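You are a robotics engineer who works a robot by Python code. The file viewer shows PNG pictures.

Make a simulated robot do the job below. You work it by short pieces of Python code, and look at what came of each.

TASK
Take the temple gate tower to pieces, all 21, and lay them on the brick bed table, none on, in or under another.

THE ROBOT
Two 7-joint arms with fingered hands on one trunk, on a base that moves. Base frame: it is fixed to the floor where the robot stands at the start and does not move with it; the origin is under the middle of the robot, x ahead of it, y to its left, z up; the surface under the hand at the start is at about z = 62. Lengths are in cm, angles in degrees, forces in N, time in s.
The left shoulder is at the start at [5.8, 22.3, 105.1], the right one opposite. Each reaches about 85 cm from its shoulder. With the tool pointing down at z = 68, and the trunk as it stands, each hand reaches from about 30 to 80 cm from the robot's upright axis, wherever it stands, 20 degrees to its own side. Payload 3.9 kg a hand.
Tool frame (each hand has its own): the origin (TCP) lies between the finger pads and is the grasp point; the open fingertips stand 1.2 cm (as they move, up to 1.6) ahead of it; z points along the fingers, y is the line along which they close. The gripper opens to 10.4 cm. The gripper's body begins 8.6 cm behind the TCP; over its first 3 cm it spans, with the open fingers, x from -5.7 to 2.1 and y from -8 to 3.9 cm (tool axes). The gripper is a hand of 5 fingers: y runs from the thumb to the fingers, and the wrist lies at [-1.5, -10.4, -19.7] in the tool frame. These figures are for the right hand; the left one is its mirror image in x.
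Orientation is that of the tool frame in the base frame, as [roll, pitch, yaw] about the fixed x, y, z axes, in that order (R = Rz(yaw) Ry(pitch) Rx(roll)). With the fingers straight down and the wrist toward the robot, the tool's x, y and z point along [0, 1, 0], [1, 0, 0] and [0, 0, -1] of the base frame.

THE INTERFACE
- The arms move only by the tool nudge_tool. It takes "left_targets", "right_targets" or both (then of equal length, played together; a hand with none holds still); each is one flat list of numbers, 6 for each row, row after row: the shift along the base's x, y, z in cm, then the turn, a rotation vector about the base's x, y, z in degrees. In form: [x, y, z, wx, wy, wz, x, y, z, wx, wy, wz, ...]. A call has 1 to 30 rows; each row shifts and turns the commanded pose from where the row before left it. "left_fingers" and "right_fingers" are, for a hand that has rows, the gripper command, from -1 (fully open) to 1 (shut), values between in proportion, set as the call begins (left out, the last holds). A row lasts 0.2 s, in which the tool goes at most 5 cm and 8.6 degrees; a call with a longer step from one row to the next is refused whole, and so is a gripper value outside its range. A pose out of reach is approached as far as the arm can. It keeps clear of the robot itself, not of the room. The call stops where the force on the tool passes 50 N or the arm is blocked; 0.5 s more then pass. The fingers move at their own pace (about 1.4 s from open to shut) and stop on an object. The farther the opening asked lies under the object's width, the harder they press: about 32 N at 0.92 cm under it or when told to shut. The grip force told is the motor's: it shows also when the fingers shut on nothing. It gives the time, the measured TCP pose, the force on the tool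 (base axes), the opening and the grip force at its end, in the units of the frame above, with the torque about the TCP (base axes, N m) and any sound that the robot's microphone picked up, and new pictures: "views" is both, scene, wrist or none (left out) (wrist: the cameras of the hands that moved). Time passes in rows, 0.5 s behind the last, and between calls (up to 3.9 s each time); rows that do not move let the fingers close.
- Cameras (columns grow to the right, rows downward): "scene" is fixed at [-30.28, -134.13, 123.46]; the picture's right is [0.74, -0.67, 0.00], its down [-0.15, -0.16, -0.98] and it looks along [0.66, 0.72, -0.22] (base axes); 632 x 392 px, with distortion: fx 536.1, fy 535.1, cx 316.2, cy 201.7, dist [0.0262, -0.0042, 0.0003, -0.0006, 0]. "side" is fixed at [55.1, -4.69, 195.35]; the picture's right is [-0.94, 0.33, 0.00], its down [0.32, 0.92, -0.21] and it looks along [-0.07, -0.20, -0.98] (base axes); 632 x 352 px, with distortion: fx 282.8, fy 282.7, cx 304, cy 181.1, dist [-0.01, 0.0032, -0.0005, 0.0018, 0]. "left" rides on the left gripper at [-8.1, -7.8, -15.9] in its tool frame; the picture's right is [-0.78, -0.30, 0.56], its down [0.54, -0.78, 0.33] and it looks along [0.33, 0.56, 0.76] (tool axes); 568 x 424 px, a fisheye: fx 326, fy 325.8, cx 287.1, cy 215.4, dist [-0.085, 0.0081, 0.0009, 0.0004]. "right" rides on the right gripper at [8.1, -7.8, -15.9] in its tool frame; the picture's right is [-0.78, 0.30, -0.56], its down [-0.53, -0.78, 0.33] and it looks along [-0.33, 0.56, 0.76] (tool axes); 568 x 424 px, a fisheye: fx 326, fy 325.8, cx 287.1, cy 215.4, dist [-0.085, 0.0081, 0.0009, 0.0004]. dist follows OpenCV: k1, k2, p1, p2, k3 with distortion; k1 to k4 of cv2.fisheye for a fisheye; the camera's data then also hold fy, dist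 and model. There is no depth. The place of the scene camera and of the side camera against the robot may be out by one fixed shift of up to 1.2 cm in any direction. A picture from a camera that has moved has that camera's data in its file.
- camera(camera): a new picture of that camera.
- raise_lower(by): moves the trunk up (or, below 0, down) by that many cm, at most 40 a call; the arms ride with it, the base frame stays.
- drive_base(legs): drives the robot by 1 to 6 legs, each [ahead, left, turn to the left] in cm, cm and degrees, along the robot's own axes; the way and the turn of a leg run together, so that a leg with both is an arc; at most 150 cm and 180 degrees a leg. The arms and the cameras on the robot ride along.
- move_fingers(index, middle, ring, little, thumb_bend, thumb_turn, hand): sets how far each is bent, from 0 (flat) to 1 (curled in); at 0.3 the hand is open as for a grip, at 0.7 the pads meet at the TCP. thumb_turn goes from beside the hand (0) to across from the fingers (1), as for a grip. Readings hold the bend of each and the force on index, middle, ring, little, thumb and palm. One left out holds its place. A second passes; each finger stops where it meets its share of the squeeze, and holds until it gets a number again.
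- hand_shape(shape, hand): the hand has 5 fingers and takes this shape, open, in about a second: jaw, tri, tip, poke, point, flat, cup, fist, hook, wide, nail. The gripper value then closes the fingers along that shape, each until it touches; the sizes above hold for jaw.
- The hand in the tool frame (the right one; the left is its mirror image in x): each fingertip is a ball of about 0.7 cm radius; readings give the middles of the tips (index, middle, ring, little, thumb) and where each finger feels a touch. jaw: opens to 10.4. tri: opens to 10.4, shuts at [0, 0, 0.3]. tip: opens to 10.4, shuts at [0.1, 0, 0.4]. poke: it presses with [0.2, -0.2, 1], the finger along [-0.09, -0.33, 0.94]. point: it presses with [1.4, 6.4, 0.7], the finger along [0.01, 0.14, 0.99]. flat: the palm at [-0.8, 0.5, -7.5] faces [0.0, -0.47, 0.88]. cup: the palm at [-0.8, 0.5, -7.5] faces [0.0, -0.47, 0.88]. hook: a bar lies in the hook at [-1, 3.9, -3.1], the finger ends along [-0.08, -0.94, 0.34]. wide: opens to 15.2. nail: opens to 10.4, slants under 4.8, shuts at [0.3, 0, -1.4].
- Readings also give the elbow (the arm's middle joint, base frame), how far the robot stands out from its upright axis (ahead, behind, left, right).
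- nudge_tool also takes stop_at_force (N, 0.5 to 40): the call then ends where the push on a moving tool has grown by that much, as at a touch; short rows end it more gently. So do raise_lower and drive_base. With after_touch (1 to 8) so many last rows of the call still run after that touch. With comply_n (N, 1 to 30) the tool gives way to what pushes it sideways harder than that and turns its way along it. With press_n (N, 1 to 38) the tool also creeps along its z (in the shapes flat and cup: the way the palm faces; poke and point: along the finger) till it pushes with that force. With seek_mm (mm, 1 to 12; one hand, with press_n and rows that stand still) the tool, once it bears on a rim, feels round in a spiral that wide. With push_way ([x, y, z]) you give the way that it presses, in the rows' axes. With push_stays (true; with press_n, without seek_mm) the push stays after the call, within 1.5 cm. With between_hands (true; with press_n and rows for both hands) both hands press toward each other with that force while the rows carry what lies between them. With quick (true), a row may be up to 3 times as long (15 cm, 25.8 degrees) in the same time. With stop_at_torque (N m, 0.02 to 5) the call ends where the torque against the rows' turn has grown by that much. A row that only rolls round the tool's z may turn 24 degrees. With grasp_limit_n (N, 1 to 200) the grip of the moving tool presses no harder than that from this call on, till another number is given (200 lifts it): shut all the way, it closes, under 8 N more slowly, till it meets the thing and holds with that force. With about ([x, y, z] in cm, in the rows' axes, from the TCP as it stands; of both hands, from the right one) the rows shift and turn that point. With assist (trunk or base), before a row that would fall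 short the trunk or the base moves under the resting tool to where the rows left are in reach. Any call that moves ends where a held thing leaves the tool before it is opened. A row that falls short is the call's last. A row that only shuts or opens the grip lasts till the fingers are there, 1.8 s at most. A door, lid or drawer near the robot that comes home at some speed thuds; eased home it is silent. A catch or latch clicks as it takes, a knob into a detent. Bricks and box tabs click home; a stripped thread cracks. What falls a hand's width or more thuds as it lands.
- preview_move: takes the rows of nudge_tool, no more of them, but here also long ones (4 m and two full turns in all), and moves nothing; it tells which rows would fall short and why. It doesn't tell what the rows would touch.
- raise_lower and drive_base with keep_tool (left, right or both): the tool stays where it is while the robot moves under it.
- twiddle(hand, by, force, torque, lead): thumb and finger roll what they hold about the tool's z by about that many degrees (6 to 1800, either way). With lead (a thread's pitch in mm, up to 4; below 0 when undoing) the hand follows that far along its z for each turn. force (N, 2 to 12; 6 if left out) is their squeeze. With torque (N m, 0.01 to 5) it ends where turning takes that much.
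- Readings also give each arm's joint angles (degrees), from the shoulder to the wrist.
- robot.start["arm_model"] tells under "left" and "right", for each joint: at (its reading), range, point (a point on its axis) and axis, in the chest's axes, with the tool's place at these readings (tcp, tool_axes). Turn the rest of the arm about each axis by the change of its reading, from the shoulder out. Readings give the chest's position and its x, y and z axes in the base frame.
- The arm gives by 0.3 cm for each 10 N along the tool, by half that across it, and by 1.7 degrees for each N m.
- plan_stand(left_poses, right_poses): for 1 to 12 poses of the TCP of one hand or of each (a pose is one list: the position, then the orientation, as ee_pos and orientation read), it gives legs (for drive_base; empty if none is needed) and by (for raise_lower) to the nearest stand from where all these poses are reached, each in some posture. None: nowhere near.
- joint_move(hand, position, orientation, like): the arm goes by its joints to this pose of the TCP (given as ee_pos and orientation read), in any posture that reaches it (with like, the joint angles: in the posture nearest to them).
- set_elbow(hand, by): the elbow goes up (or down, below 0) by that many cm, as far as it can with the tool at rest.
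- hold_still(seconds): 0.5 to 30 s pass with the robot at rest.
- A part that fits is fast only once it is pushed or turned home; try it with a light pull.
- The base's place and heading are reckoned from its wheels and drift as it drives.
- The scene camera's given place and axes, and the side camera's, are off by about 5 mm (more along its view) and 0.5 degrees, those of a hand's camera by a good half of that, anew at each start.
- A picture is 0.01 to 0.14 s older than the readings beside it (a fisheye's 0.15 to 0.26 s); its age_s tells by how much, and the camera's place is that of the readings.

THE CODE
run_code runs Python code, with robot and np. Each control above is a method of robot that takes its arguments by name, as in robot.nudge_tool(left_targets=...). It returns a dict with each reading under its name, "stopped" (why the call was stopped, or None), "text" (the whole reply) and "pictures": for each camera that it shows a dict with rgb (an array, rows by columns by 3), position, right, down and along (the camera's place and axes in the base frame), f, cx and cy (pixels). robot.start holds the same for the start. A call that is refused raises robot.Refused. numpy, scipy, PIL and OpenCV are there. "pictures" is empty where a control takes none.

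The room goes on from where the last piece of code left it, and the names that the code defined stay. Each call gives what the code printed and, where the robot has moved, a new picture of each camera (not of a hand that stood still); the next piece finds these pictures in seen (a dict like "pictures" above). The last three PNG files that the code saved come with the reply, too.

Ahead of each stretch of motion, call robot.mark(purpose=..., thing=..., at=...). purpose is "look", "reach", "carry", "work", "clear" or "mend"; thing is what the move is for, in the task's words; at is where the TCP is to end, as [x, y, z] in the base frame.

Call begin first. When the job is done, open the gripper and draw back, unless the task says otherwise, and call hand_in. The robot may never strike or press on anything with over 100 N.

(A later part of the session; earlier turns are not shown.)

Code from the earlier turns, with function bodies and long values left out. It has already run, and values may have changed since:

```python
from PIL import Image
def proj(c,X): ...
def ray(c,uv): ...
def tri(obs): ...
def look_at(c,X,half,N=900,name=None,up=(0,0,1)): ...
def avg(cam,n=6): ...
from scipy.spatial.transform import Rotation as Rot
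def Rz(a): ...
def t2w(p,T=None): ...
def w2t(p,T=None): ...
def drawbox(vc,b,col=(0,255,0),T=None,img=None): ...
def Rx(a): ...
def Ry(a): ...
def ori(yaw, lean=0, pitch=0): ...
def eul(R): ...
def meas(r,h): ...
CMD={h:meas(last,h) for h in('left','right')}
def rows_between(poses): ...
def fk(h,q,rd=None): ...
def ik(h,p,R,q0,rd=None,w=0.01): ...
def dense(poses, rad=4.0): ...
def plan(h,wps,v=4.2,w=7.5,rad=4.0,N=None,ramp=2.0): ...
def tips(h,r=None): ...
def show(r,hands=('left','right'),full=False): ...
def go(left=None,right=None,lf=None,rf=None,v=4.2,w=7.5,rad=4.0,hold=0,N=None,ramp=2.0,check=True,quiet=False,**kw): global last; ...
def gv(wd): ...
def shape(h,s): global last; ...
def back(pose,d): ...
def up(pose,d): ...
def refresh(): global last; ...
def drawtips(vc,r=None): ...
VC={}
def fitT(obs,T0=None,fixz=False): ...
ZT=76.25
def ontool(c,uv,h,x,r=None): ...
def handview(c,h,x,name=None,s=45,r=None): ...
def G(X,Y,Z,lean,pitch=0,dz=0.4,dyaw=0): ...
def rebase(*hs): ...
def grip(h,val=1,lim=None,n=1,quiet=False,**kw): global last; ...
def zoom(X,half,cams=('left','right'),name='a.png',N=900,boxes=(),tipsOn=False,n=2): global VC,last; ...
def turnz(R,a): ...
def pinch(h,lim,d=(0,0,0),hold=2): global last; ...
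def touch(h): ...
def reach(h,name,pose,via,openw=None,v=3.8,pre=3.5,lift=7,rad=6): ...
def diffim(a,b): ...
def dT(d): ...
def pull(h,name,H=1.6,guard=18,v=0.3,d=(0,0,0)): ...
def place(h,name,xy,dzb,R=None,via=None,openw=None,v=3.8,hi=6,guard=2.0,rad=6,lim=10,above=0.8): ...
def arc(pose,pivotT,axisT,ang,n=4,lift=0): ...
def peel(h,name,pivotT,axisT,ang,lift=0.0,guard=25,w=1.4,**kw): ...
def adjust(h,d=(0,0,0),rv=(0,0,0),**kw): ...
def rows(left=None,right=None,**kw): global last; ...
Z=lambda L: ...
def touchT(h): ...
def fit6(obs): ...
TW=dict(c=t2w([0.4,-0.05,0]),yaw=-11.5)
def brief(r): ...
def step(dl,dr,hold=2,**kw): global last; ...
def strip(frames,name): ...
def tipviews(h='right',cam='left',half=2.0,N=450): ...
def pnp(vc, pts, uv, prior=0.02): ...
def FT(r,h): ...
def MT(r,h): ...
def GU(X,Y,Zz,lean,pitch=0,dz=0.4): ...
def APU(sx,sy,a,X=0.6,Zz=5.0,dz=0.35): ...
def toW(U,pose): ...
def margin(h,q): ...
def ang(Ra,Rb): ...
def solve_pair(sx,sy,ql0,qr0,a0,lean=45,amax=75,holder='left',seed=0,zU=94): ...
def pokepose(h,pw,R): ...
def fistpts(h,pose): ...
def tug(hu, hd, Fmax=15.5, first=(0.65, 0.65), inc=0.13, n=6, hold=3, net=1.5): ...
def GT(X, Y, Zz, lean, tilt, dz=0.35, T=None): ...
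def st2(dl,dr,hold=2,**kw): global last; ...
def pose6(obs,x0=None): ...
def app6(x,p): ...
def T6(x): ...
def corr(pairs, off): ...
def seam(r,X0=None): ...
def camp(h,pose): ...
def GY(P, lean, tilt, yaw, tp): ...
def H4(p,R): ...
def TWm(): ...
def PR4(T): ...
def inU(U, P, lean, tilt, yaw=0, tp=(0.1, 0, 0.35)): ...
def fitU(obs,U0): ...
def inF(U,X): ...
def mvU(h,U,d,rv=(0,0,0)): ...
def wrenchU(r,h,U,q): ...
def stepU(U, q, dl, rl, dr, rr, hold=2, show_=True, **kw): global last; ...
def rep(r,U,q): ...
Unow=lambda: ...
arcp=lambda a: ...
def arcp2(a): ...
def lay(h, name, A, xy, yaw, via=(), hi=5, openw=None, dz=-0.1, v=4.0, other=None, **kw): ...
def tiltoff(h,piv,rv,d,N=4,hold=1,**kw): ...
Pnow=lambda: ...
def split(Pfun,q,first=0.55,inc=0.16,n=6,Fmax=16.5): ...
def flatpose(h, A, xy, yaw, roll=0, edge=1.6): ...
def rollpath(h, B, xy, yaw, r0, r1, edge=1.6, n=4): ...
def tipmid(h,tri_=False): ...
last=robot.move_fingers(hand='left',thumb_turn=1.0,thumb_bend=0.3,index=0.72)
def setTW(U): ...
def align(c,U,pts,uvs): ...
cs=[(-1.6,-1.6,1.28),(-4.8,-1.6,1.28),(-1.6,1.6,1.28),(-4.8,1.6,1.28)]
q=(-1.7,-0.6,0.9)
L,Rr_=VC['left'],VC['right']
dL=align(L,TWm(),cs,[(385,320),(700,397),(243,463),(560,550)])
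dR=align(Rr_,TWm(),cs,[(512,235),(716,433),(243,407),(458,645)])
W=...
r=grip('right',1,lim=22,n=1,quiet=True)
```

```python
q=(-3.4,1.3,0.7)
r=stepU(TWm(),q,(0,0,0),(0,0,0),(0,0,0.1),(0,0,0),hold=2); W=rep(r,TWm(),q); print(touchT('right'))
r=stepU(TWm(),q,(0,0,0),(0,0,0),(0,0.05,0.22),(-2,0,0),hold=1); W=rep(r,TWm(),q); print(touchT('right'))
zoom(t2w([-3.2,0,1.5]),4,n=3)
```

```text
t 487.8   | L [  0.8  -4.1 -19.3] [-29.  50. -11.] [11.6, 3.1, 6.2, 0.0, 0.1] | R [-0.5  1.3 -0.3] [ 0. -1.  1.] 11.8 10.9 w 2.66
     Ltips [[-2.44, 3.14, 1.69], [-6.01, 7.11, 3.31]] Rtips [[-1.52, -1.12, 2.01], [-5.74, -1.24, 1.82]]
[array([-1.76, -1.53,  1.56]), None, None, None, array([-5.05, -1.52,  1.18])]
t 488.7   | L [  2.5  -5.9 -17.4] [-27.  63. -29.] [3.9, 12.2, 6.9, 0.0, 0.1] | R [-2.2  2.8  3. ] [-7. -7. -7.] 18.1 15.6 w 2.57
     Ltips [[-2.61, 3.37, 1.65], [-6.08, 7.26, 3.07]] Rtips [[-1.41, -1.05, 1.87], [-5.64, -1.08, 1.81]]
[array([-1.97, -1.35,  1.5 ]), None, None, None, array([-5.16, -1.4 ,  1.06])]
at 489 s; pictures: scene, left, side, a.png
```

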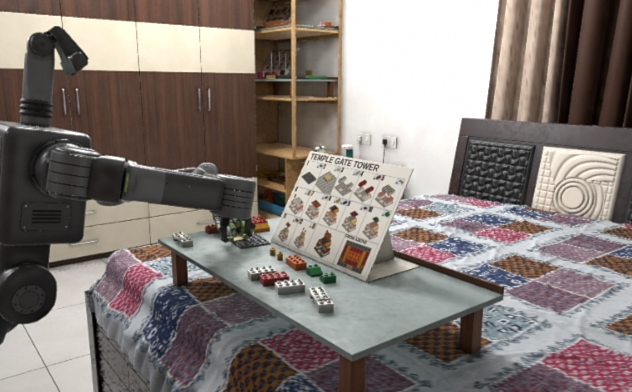

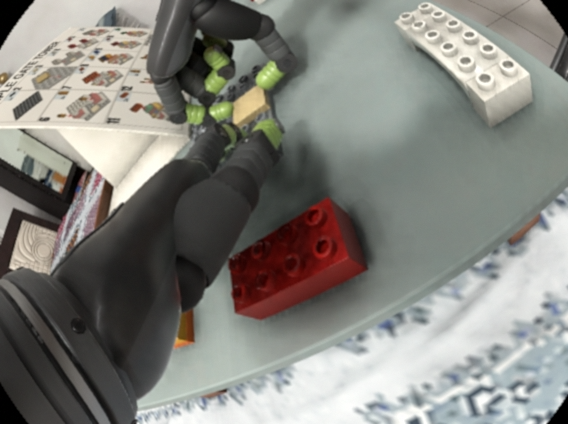

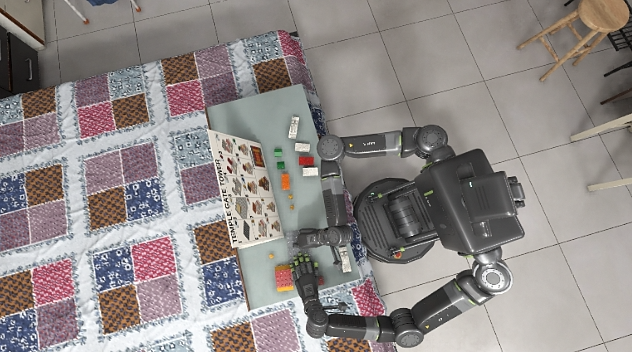

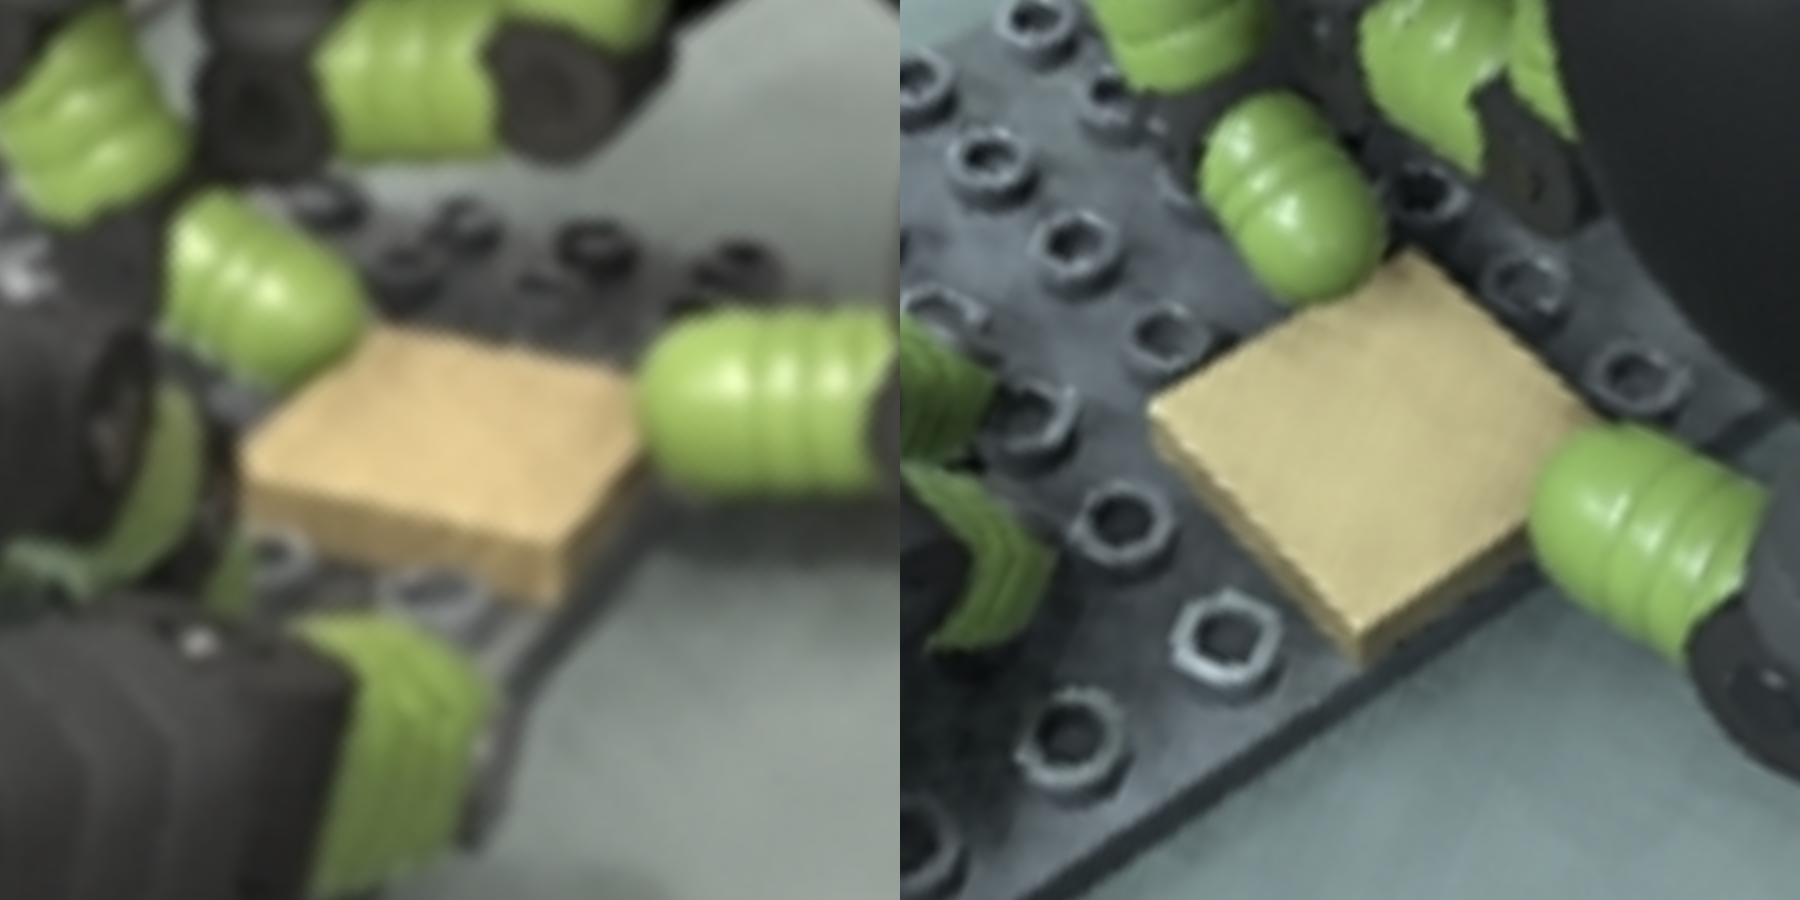

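```python
for k in range(4):
    my=W[3][1]
    r=stepU(TWm(),q,(0,0,0),(0,0,0),(0.05 if k==0 else 0,0.0,0.17),(-0.8,float(np.clip(-0.15*my,-1,1.2)),0),hold=1); W0=W; W=rep(r,TWm(),q); print(touchT('right'))
    if r['stopped'] or W[2][2]<W0[2][2]-2.5 or W[2][2]>9: break
zoom(t2w([-3.2,0,1.5]),4,n=3)
```

```text
t 489.7   | L [  1.   -5.1 -18.9] [-33.  56.  -4.] [8.8, 6.4, 6.9, 0.1, 0.0] | R [-1.4  4.4  4.3] [-15.   2.   3.] 17.9 16.1 w 2.38
     Ltips [[-2.49, 3.44, 1.6], [-6.01, 7.34, 3.18]] Rtips [[-1.52, -1.03, 2.08], [-5.66, -1.14, 1.96]]
[array([-1.86, -1.31,  1.39]), None, None, None, array([-5.05, -1.58,  1.29])]
t 490.6   | L [  0.3  -3.6 -21. ] [-41.  54.   2.] [13.3, 2.7, 6.0, 0.0, 0.0] | R [-1.3  2.7  2.9] [-2.  2.  3.] 27.4 17.0 w 2.32
     Ltips [[-2.46, 3.32, 1.59], [-6.08, 7.18, 3.34]] Rtips [[-1.49, -0.91, 2.11], [-5.57, -1.09, 2.07]]
[array([-1.75, -0.84,  1.58]), None, None, None, array([-4.91, -1.49,  1.28])]
t 492.0  stopped in row 2 (right hand): the held thing left the tool; the commanded pose is now the measured one | L [ 0.6  0.  -6.6] [-25.  21.  -5.] [2.1, 1.8, 2.7, 0.0, 0.1] | R [0.5 0.3 0.2] [-4.  1.  1.] 0.1 0.0 w 0.39
     Ltips [[-2.2, 3.55, 1.59], [-5.72, 7.26, 3.3]] Rtips [[-3.03, -0.67, 3.17], [-4.09, -0.86, 3.19]]
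[None, None, None, None, None]
at 492 s; pictures: scene, right, side, a.png
```

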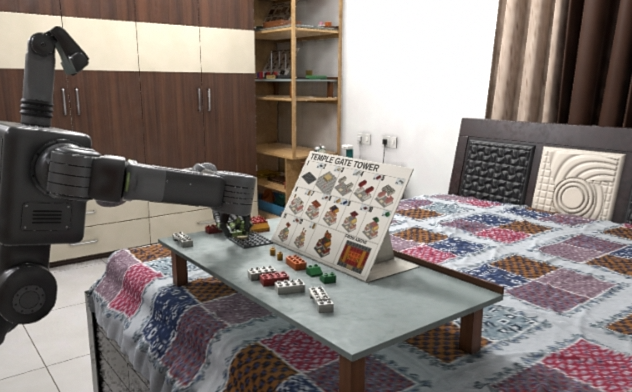

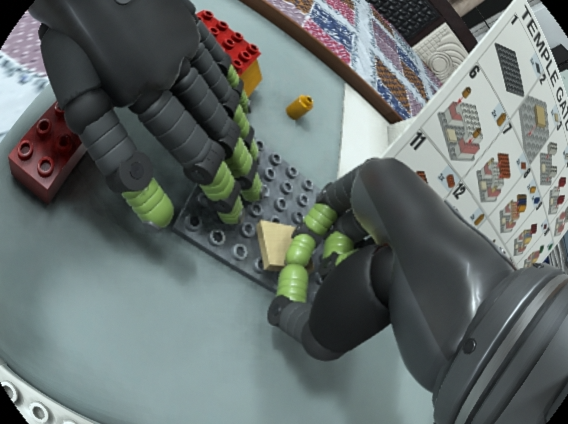

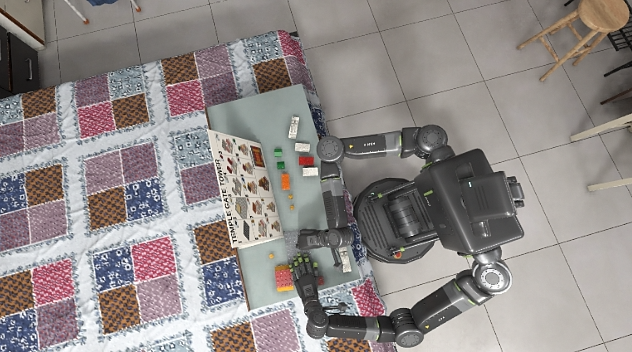

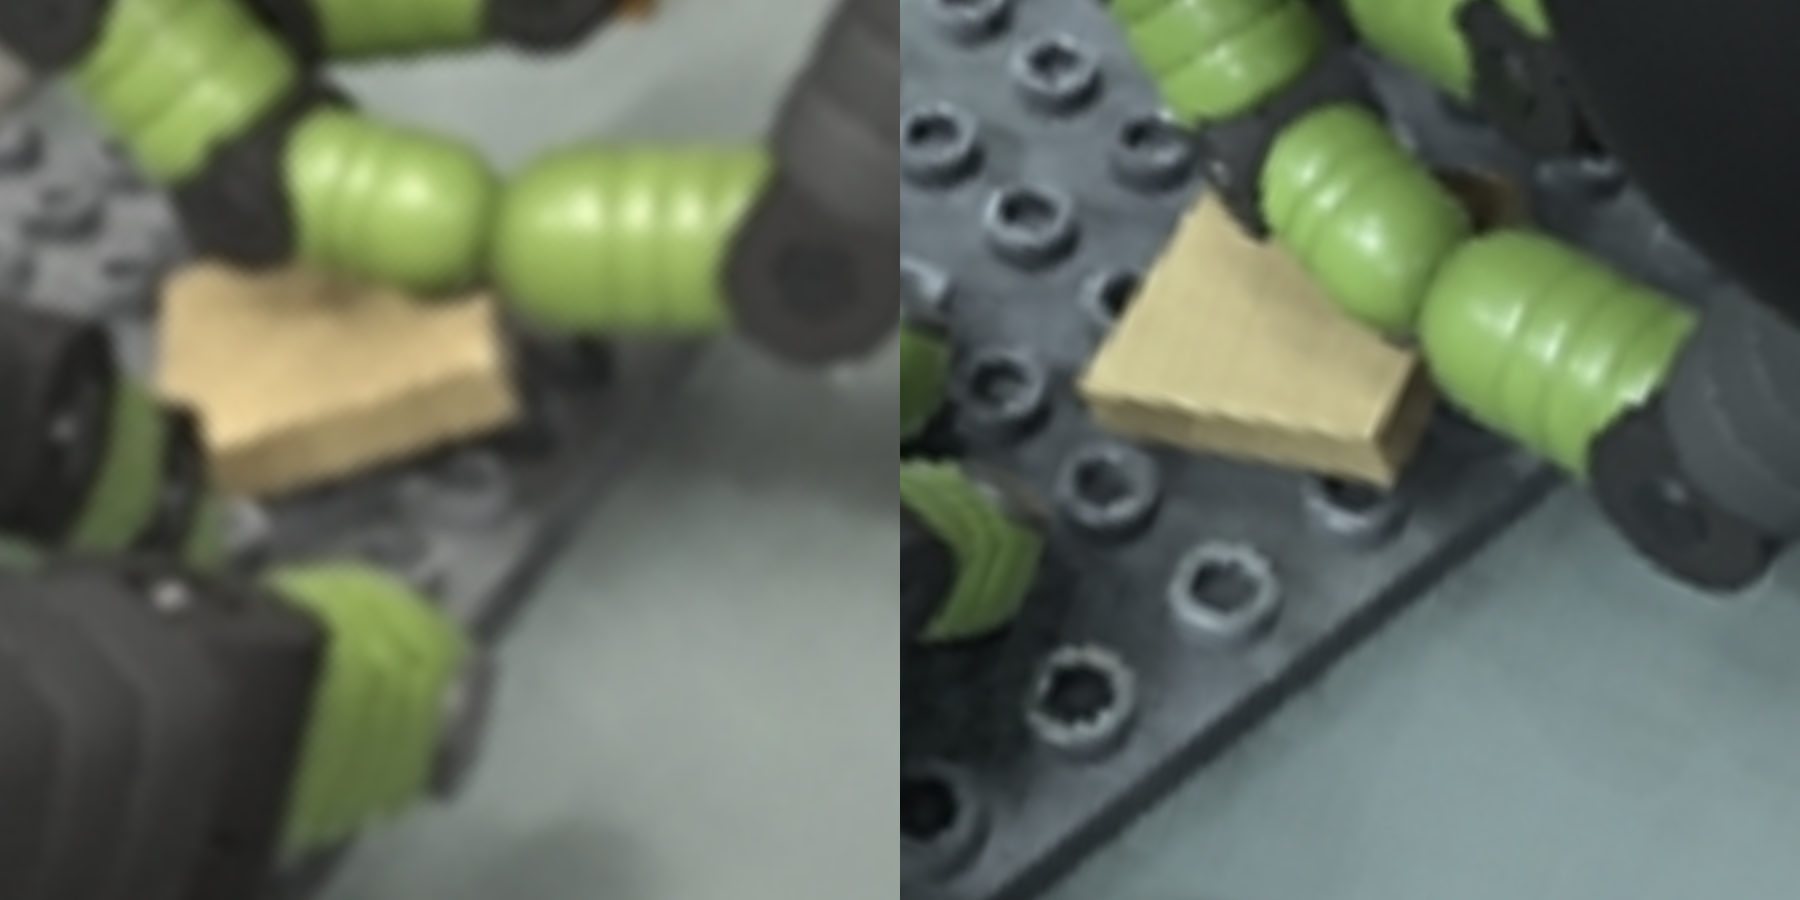

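```python
L,Rr_=VC['left'],VC['right']
obs=[(L,(-1.6,1.6,.64),(498,370)),(L,(-1.6,1.6,0),(520,412)),(L,(1.6,1.6,.64),(215,452)),(L,(1.6,-1.6,.64),(170,268)),
(Rr_,(1.6,1.6,.64),(180,385)),(Rr_,(-1.6,1.6,.64),(470,442)),(Rr_,(-1.6,1.6,0),(490,484)),(Rr_,(1.6,-1.6,.64),(303,185))]
A=fitU(obs,TWm()@T6([-2.4,0,1.07,0,0,-35])); print(w2t(A[:3,3]),Rot.from_matrix(Rz(-TW['yaw'])@A[:3,:3]).as_euler('xyz',degrees=True))
A2=fitU(obs[4:],A);print(w2t(A2[:3,3]),Rot.from_matrix(Rz(-TW['yaw'])@A2[:3,:3]).as_euler('xyz',degrees=True))
for p_,uv in (((-4.0,2.4,1.07),(322,588)),((-2.4,2.4,1.07),(205,483)),((-4,4.0,1.07),(180,692)),((-.8,2.4,1.07),(100,378)),((.8,.8,1.07),(128,210))):
    d=ray(Rr_,np.array(uv)); t=(ZT+p_[2]+0.1-Rr_['position'][2])/d[2]; print(p_,w2t(Rr_['position']+t*d).round(2))
for uv in ((180,385),(470,442),(303,185)):
    d=ray(Rr_,np.array(uv)); t=(ZT+1.71+0.1-Rr_['position'][2])/d[2]; print(w2t(Rr_['position']+t*d).round(2))
```

```text
d [  0.55  -0.26   0.72 -15.08  13.97  59.05] rms 20.0
[-2.09 -0.53  1.79] [-6.08 18.71 23.66]
  d [ 1.65 -1.3  -1.96  6.08 -9.73  4.33] rms 3.1
[-0.59 -1.5  -0.46] [ 1.2   9.18 28.54]
(-4.0, 2.4, 1.07) [-3.43  1.67  1.17]
(-2.4, 2.4, 1.07) [-1.85  1.73  1.17]
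(-4, 4.0, 1.07) [-3.48  3.23  1.17]
(-0.8, 2.4, 1.07) [-0.2   1.72  1.17]
(0.8, 0.8, 1.07) [1.44 0.22 1.17]
[-1.25  1.49  1.81]
[-3.44 -0.03  1.81]
[ 0.02 -0.93  1.81]
at 492 s; pictures: none, as the robot has not moved
```

```python
zoom(t2w([-1.8,-0.3,1.5]),4,n=5)
c=avg('scene',8); s=avg('side',8)
Image.fromarray(np.hstack([look_at(c,t2w([-2,0,1.5]),6,900)['rgb'],look_at(s,t2w([-2,0,1.5]),12,900,up=(1,0,0))['rgb']])).save('o.png')
```

```text
at 492 s; pictures: a.png, o.png
```

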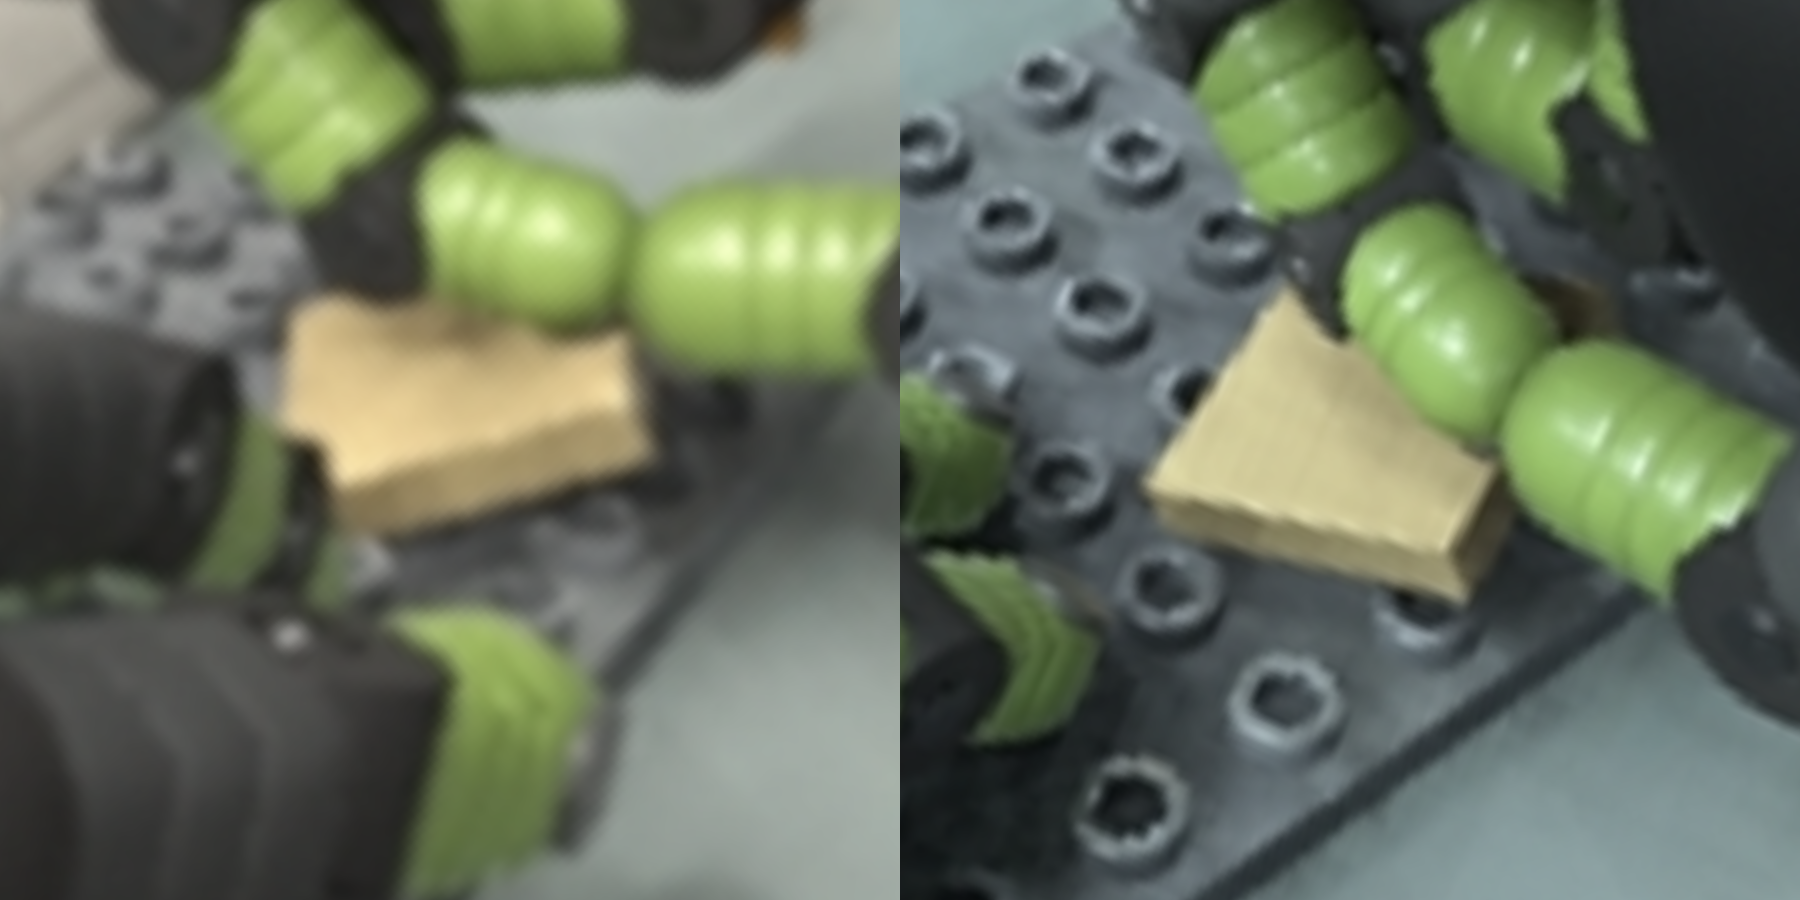

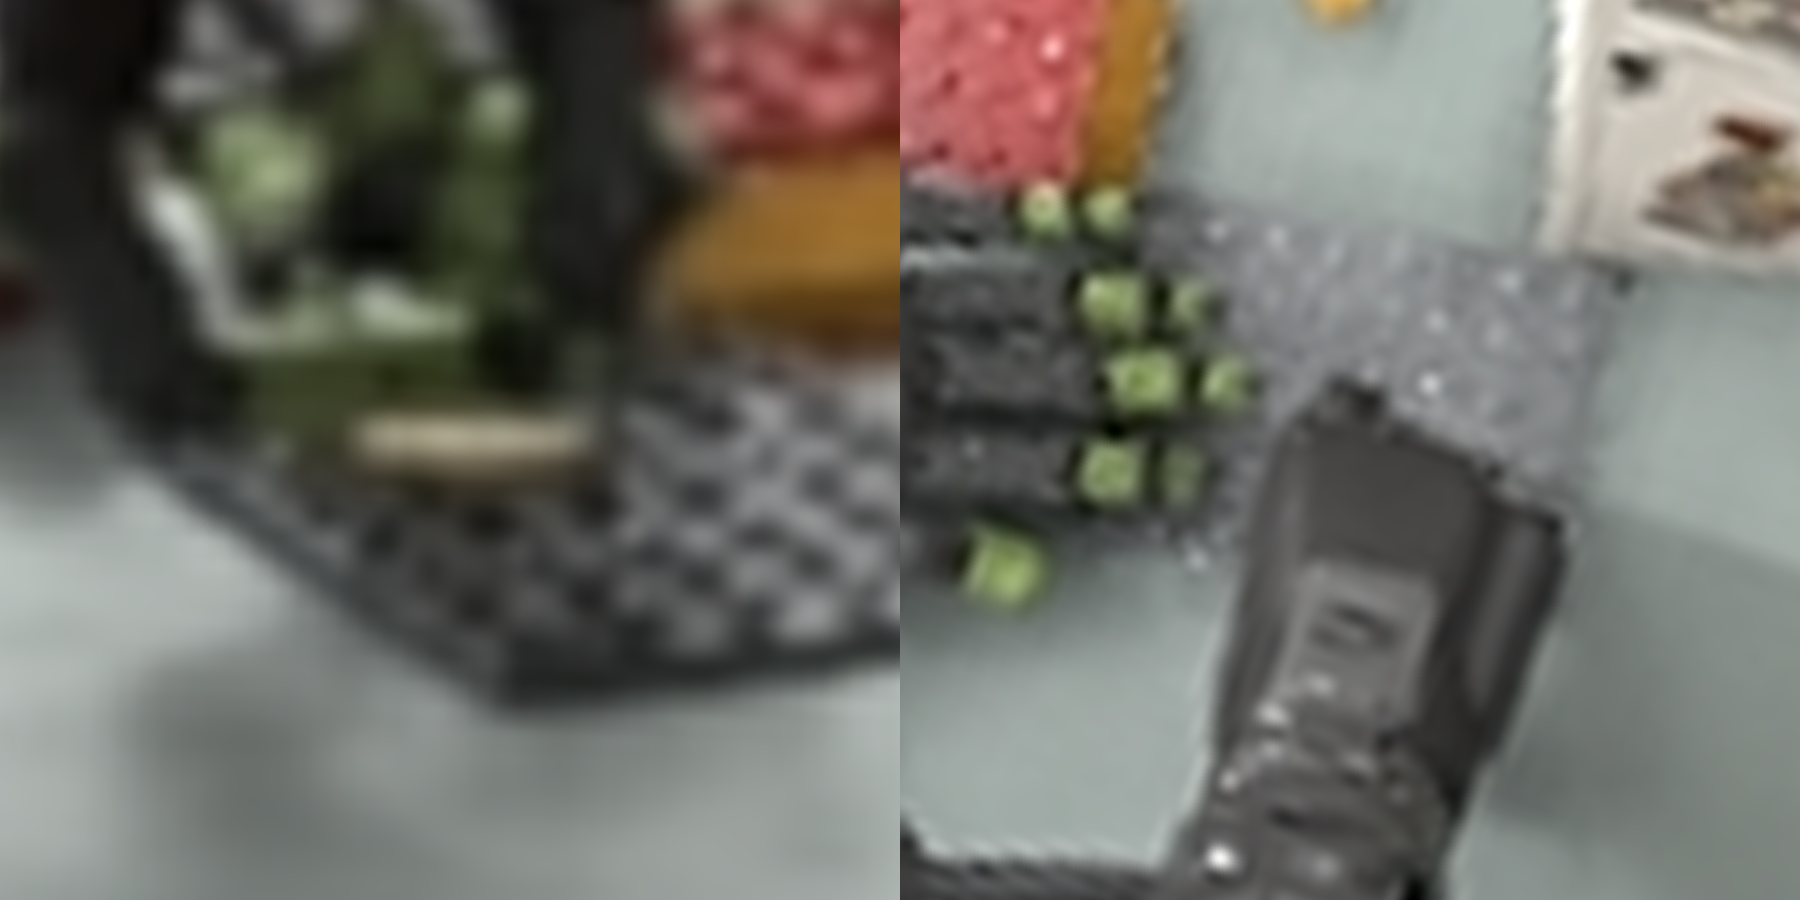

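```python
robot.mark(purpose='mend',thing='tan tile',at=t2w([-1.8,-0.8,0.5]).tolist())
Pt=GY((-1.9,-0.9,2.2),0,0,18,(0.1,0,-1.4))
r=go(right=[up(CMD['right'],1.5),up(Pt,2.6)],rf=gv(4.4),N=5,hold=1,rad=1,quiet=True)
print(w2t(tips('right'))[[0,4]].round(2),FT(r,'right'),FT(r,'left'),r['right_grip_width'])
zoom(t2w([-1.8,-0.5,1.5]),4.5,n=4)
```

```text
[[ 0.65 -0.13  4.85]
 [-4.99 -2.03  4.95]] [-0.09 -0.53 -0.1 ] [0.66 1.77 4.5 ] 4.42
at 494 s; pictures: scene, right, side, a.png
```

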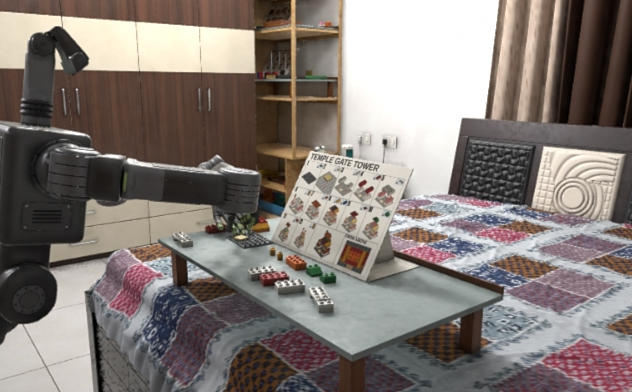

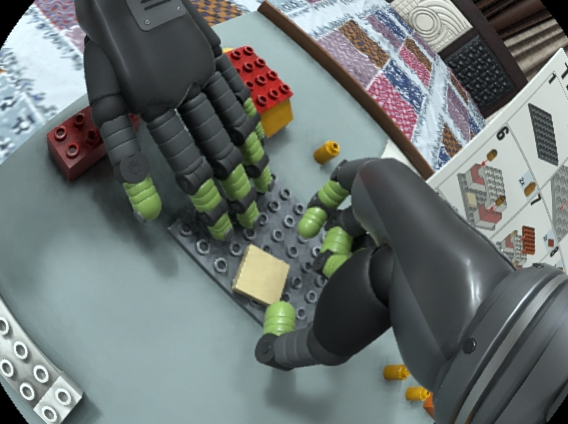

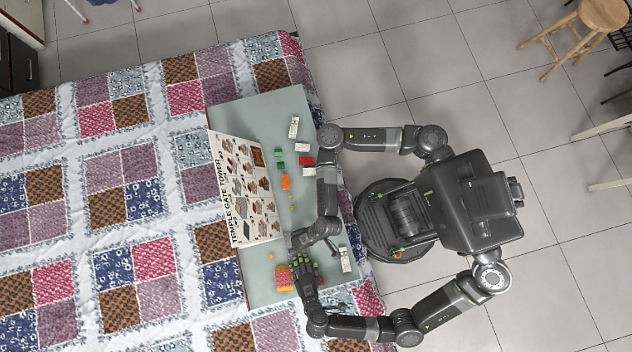

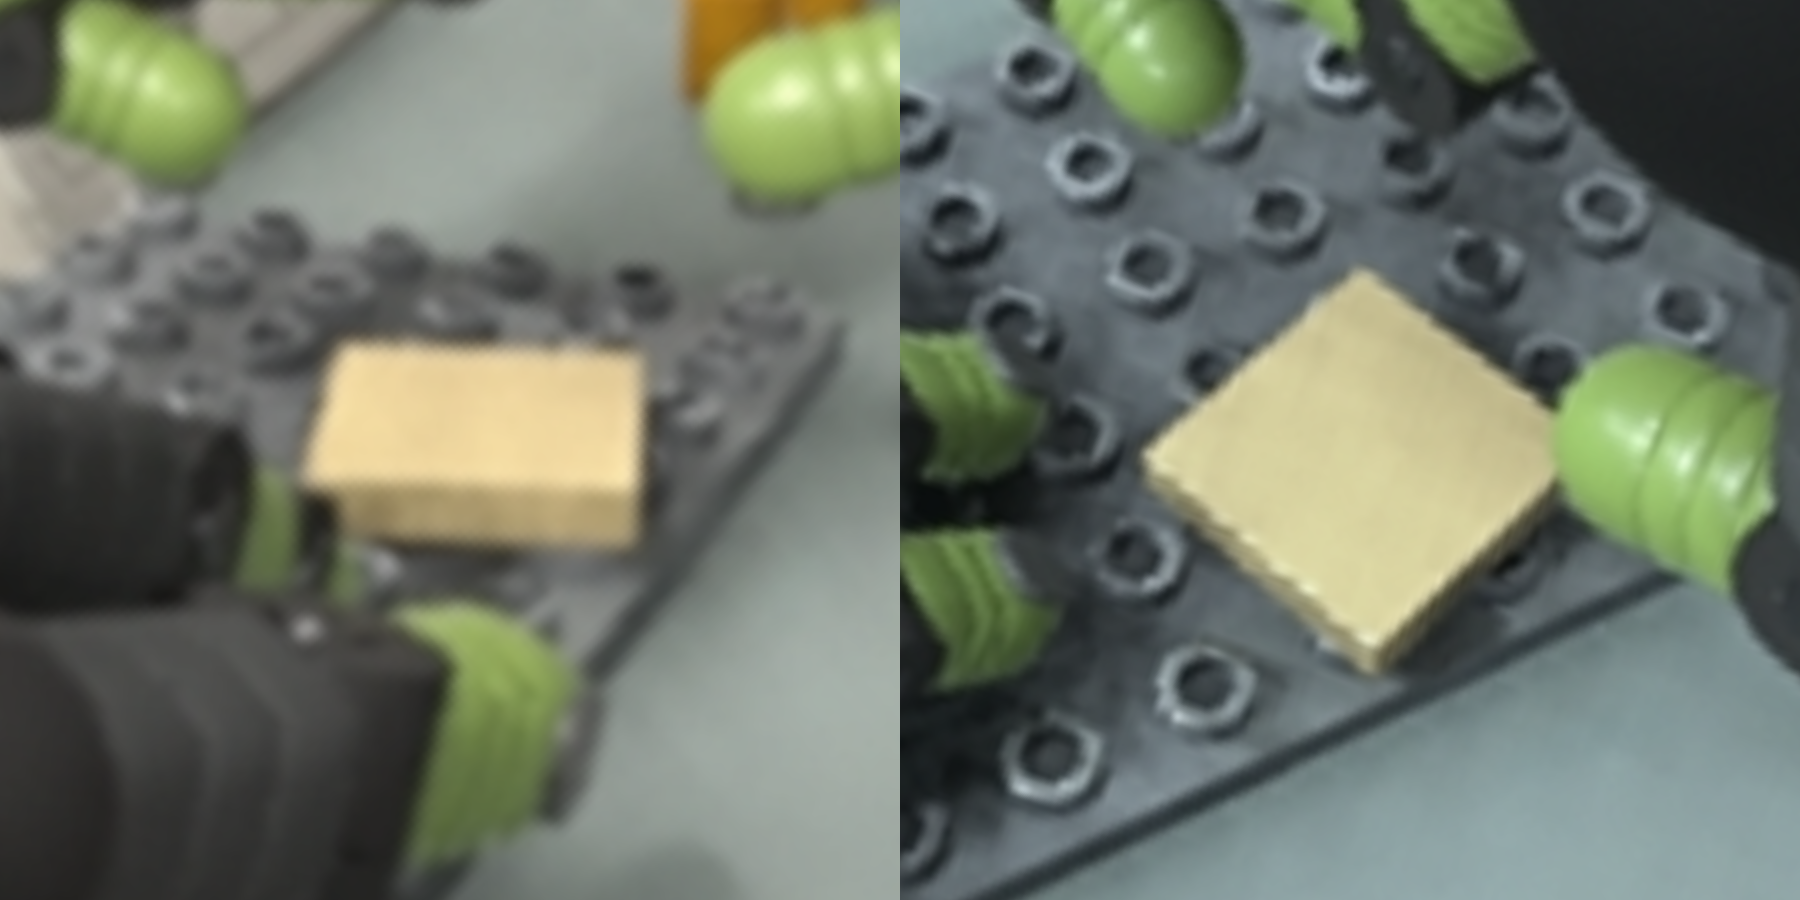

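```python
L,Rr_=VC['left'],VC['right']
obs=[(L,(-1.6,1.6,.64),(640,484)),(L,(-1.6,1.6,0),(638,548)),(L,(1.6,1.6,.64),(303,478)),(L,(1.6,-1.6,.64),(338,343)),(L,(-1.6,-1.6,.64),(645,350)),
(Rr_,(1.6,1.6,.64),(243,460)),(Rr_,(-1.6,1.6,.64),(470,655)),(Rr_,(-1.6,1.6,0),(478,678)),(Rr_,(1.6,-1.6,.64),(462,265))]
A=fitU(obs,TWm()@T6([-2.4,0,1.07,0,0,20])); print(w2t(A[:3,3]),Rot.from_matrix(Rz(-TW['yaw'])@A[:3,:3]).as_euler('xyz',degrees=True))
ya=np.degrees(np.arctan2(A[1,0],A[0,0])); Af=H4(A[:3,3],Rz(ya))
dL=align(L,Af,[o[1] for o in obs[:5]],[o[2] for o in obs[:5]]); dR=align(Rr_,Af,[o[1] for o in obs[5:]],[o[2] for o in obs[5:]]); print(dL,dR)
for a,b in(((180,120),(275,68)),((788,120),(738,437))):
    X,e=tri([(L,np.array(a)-dL),(Rr_,np.array(b)-dR)]); print(inF(Af,X).round(2),e)
print(inF(Af,tips('right'))[[0,4]].round(2))
```

```text
d [ 0.06 -0.64  0.25 -0.59  1.29  0.93] rms 3.3
[-2.12 -0.58  1.32] [-0.58  1.29 20.92]
[-1.02 -0.64] [-1.24  0.7 ]
[[ 2.98 -0.5   3.4 ]] [array([0.1, 0.1]), array([-0.1, -0.1])]
[[-2.83 -0.15  3.69]] [array([-3.4, -1.7]), array([2.4, 3.8])]
[[ 2.75 -0.58  3.54]
 [-3.19 -0.34  3.63]]
at 494 s; pictures: none, as the robot has not moved
```

```python
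Pt=inU(Af,(0.1,0.1,0.8),0,2.0,0,tp=(0.07,-0.05,-1.45))
r=go(right=[up(Pt,1.0),Pt],N=5,hold=2,rad=0.5,quiet=True)
print(inF(Af,tips('right'))[[0,4]].round(2),FT(r,'right'),r['right_finger forces'],FT(r,'left'))
zoom(Af[:3,3],4.5,n=3)
```

```text
[[ 2.93 -0.01  0.8 ]
 [-3.02 -0.06  0.7 ]] [ 0.44 -0.11 -0.18] [0.0, 0.0, 0.0, 0.0, 0.0, 0.1] [-0.57  1.23  4.18]
at 496 s; pictures: scene, right, left, side, a.png
```

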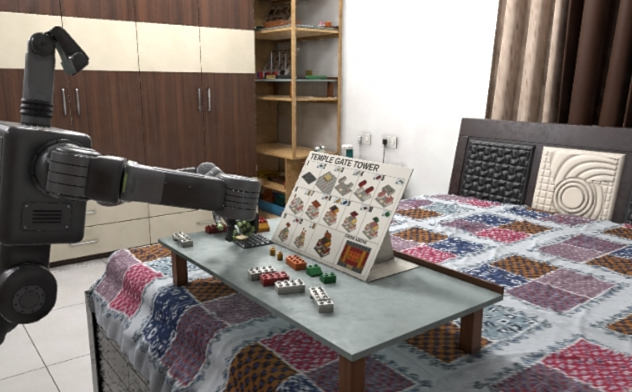

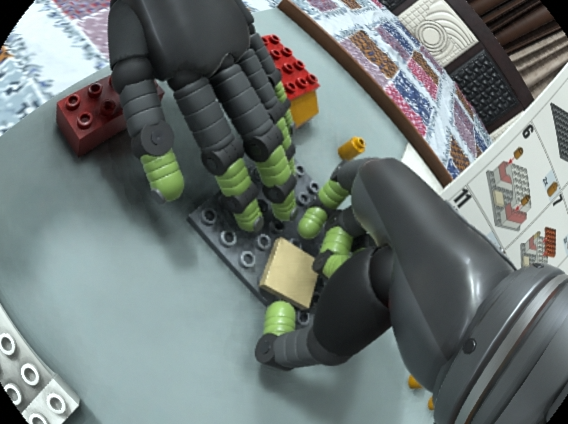

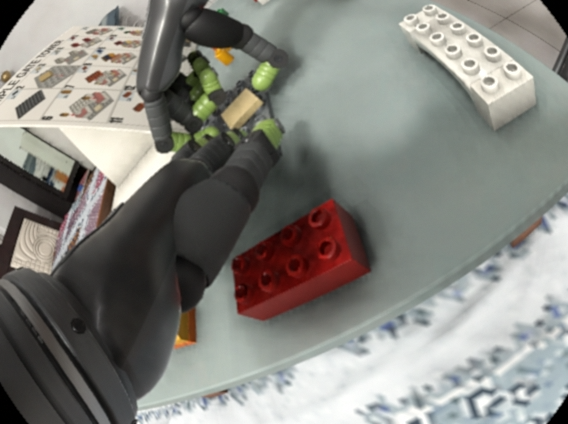

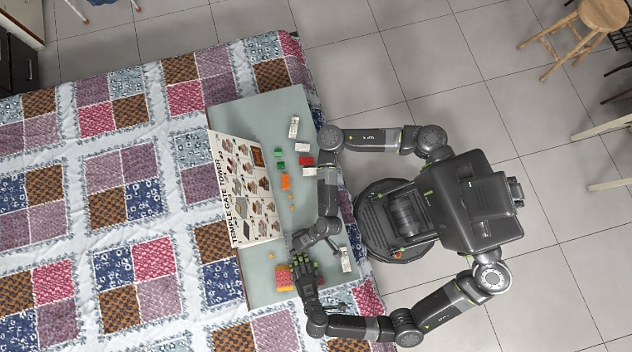

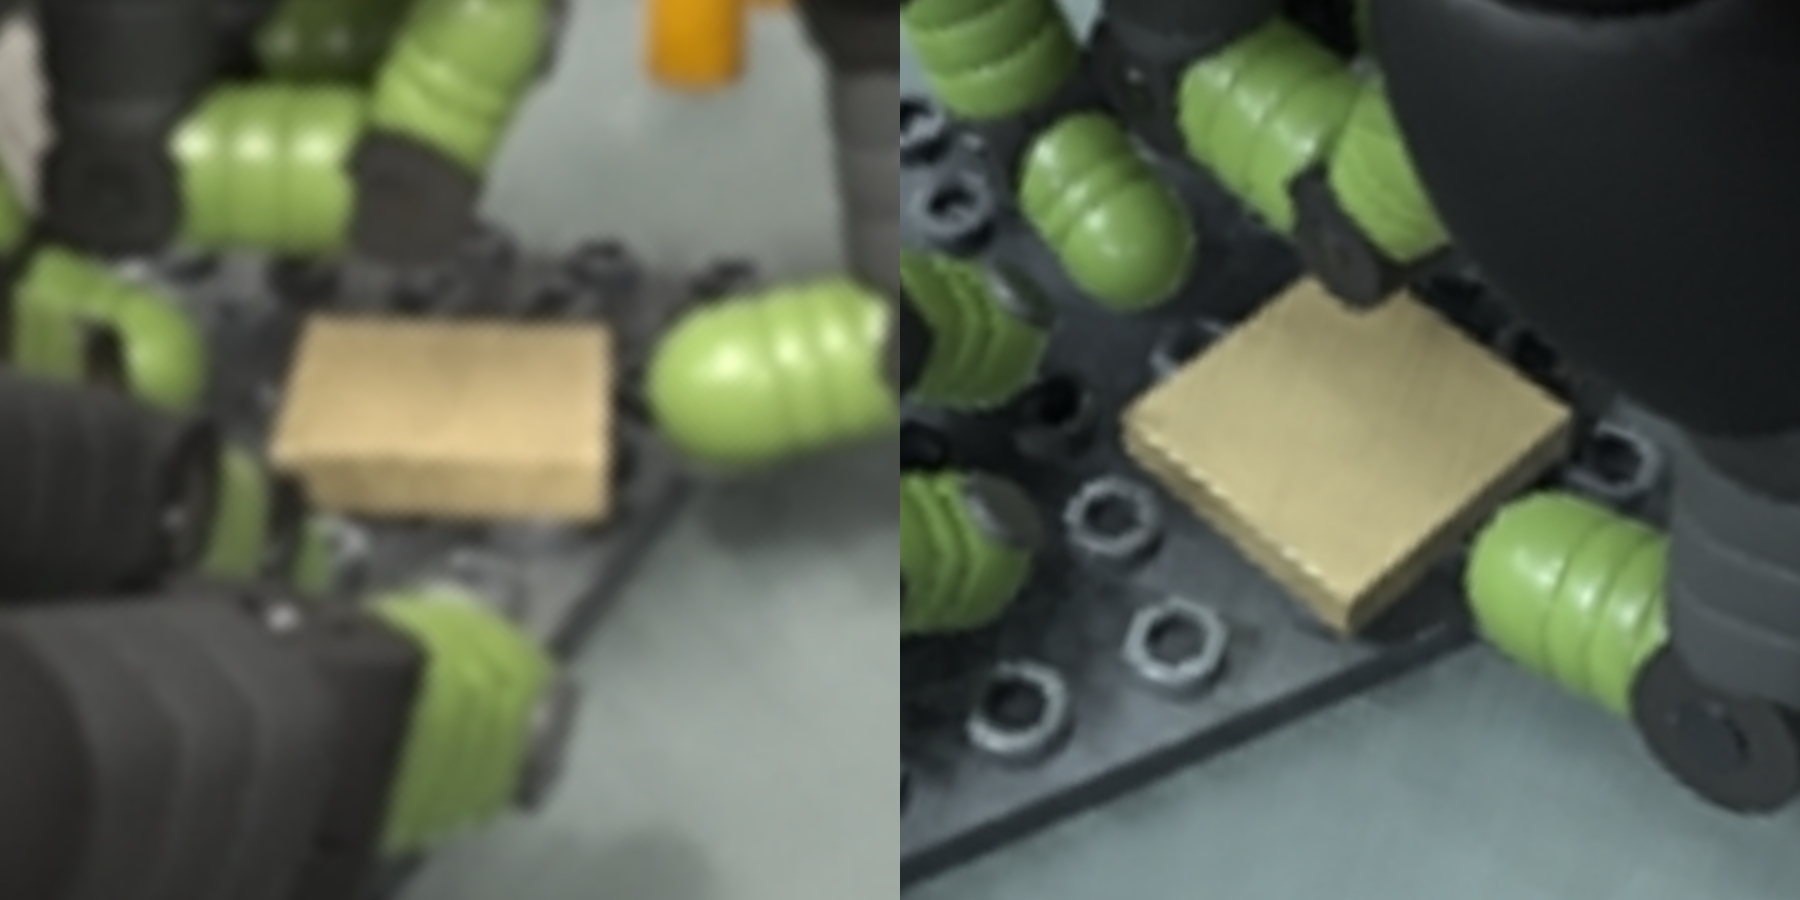

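```python
r=pinch('right',5,d=(0,0,-0.12),hold=1)
if r['right_gripper_force']<3.5: r=grip('right',1,lim=5,n=1,quiet=True)
if r['right_gripper_force']<3.5: r=grip('right',1,lim=5,n=3,quiet=True)
print(r['right_grip_width'],r['right_gripper_force'],r['right_finger forces'],inF(Af,tips('right'))[[0,4]].round(2),FT(r,'right'),[None if t is None else inF(Af,t2w(t)).round(2) for t in touchT('right')])
zoom(Af[:3,3],4.5,n=3)
```

```text
R p [56.98 -4.66 76.55] T [-2.02 -0.62  0.3 ] err [-0.1  -0.13 -0.25] [ 0.1  0.2 -0. ] F [-0.7, 0.5, 1.4] M [0.01, -0.03, -0.03] w 3.08 g 0.0 ff [2.3, 0.1, 0.1, 0.0, 0.2, 0.1]
   tipsT [[-0.56, 0.24, 1.75], [-2.23, -1.61, 5.0], [-2.05, -3.25, 5.82], [-1.67, -4.38, 6.51], [-4.81, -1.56, 1.7]] q [86.5, 28.2, -89.4, 99.6, -138.6, 70.4, -109.6]
   touchT [[-0.71, 0.39, 1.09], None, None, None, None] t 496.8
2.54 5.3 [7.3, 0.0, 0.0, 0.1, 7.3, 0.0] [[ 1.66  0.06  0.48]
 [-2.67 -0.11  0.57]] [-0.46 -0.32  2.07] [array([[ 1.2 , -0.04,  0.35]]), None, None, None, array([[-2.1 , -0.02,  0.36]])]
at 498 s; pictures: scene, right, side, a.png
```

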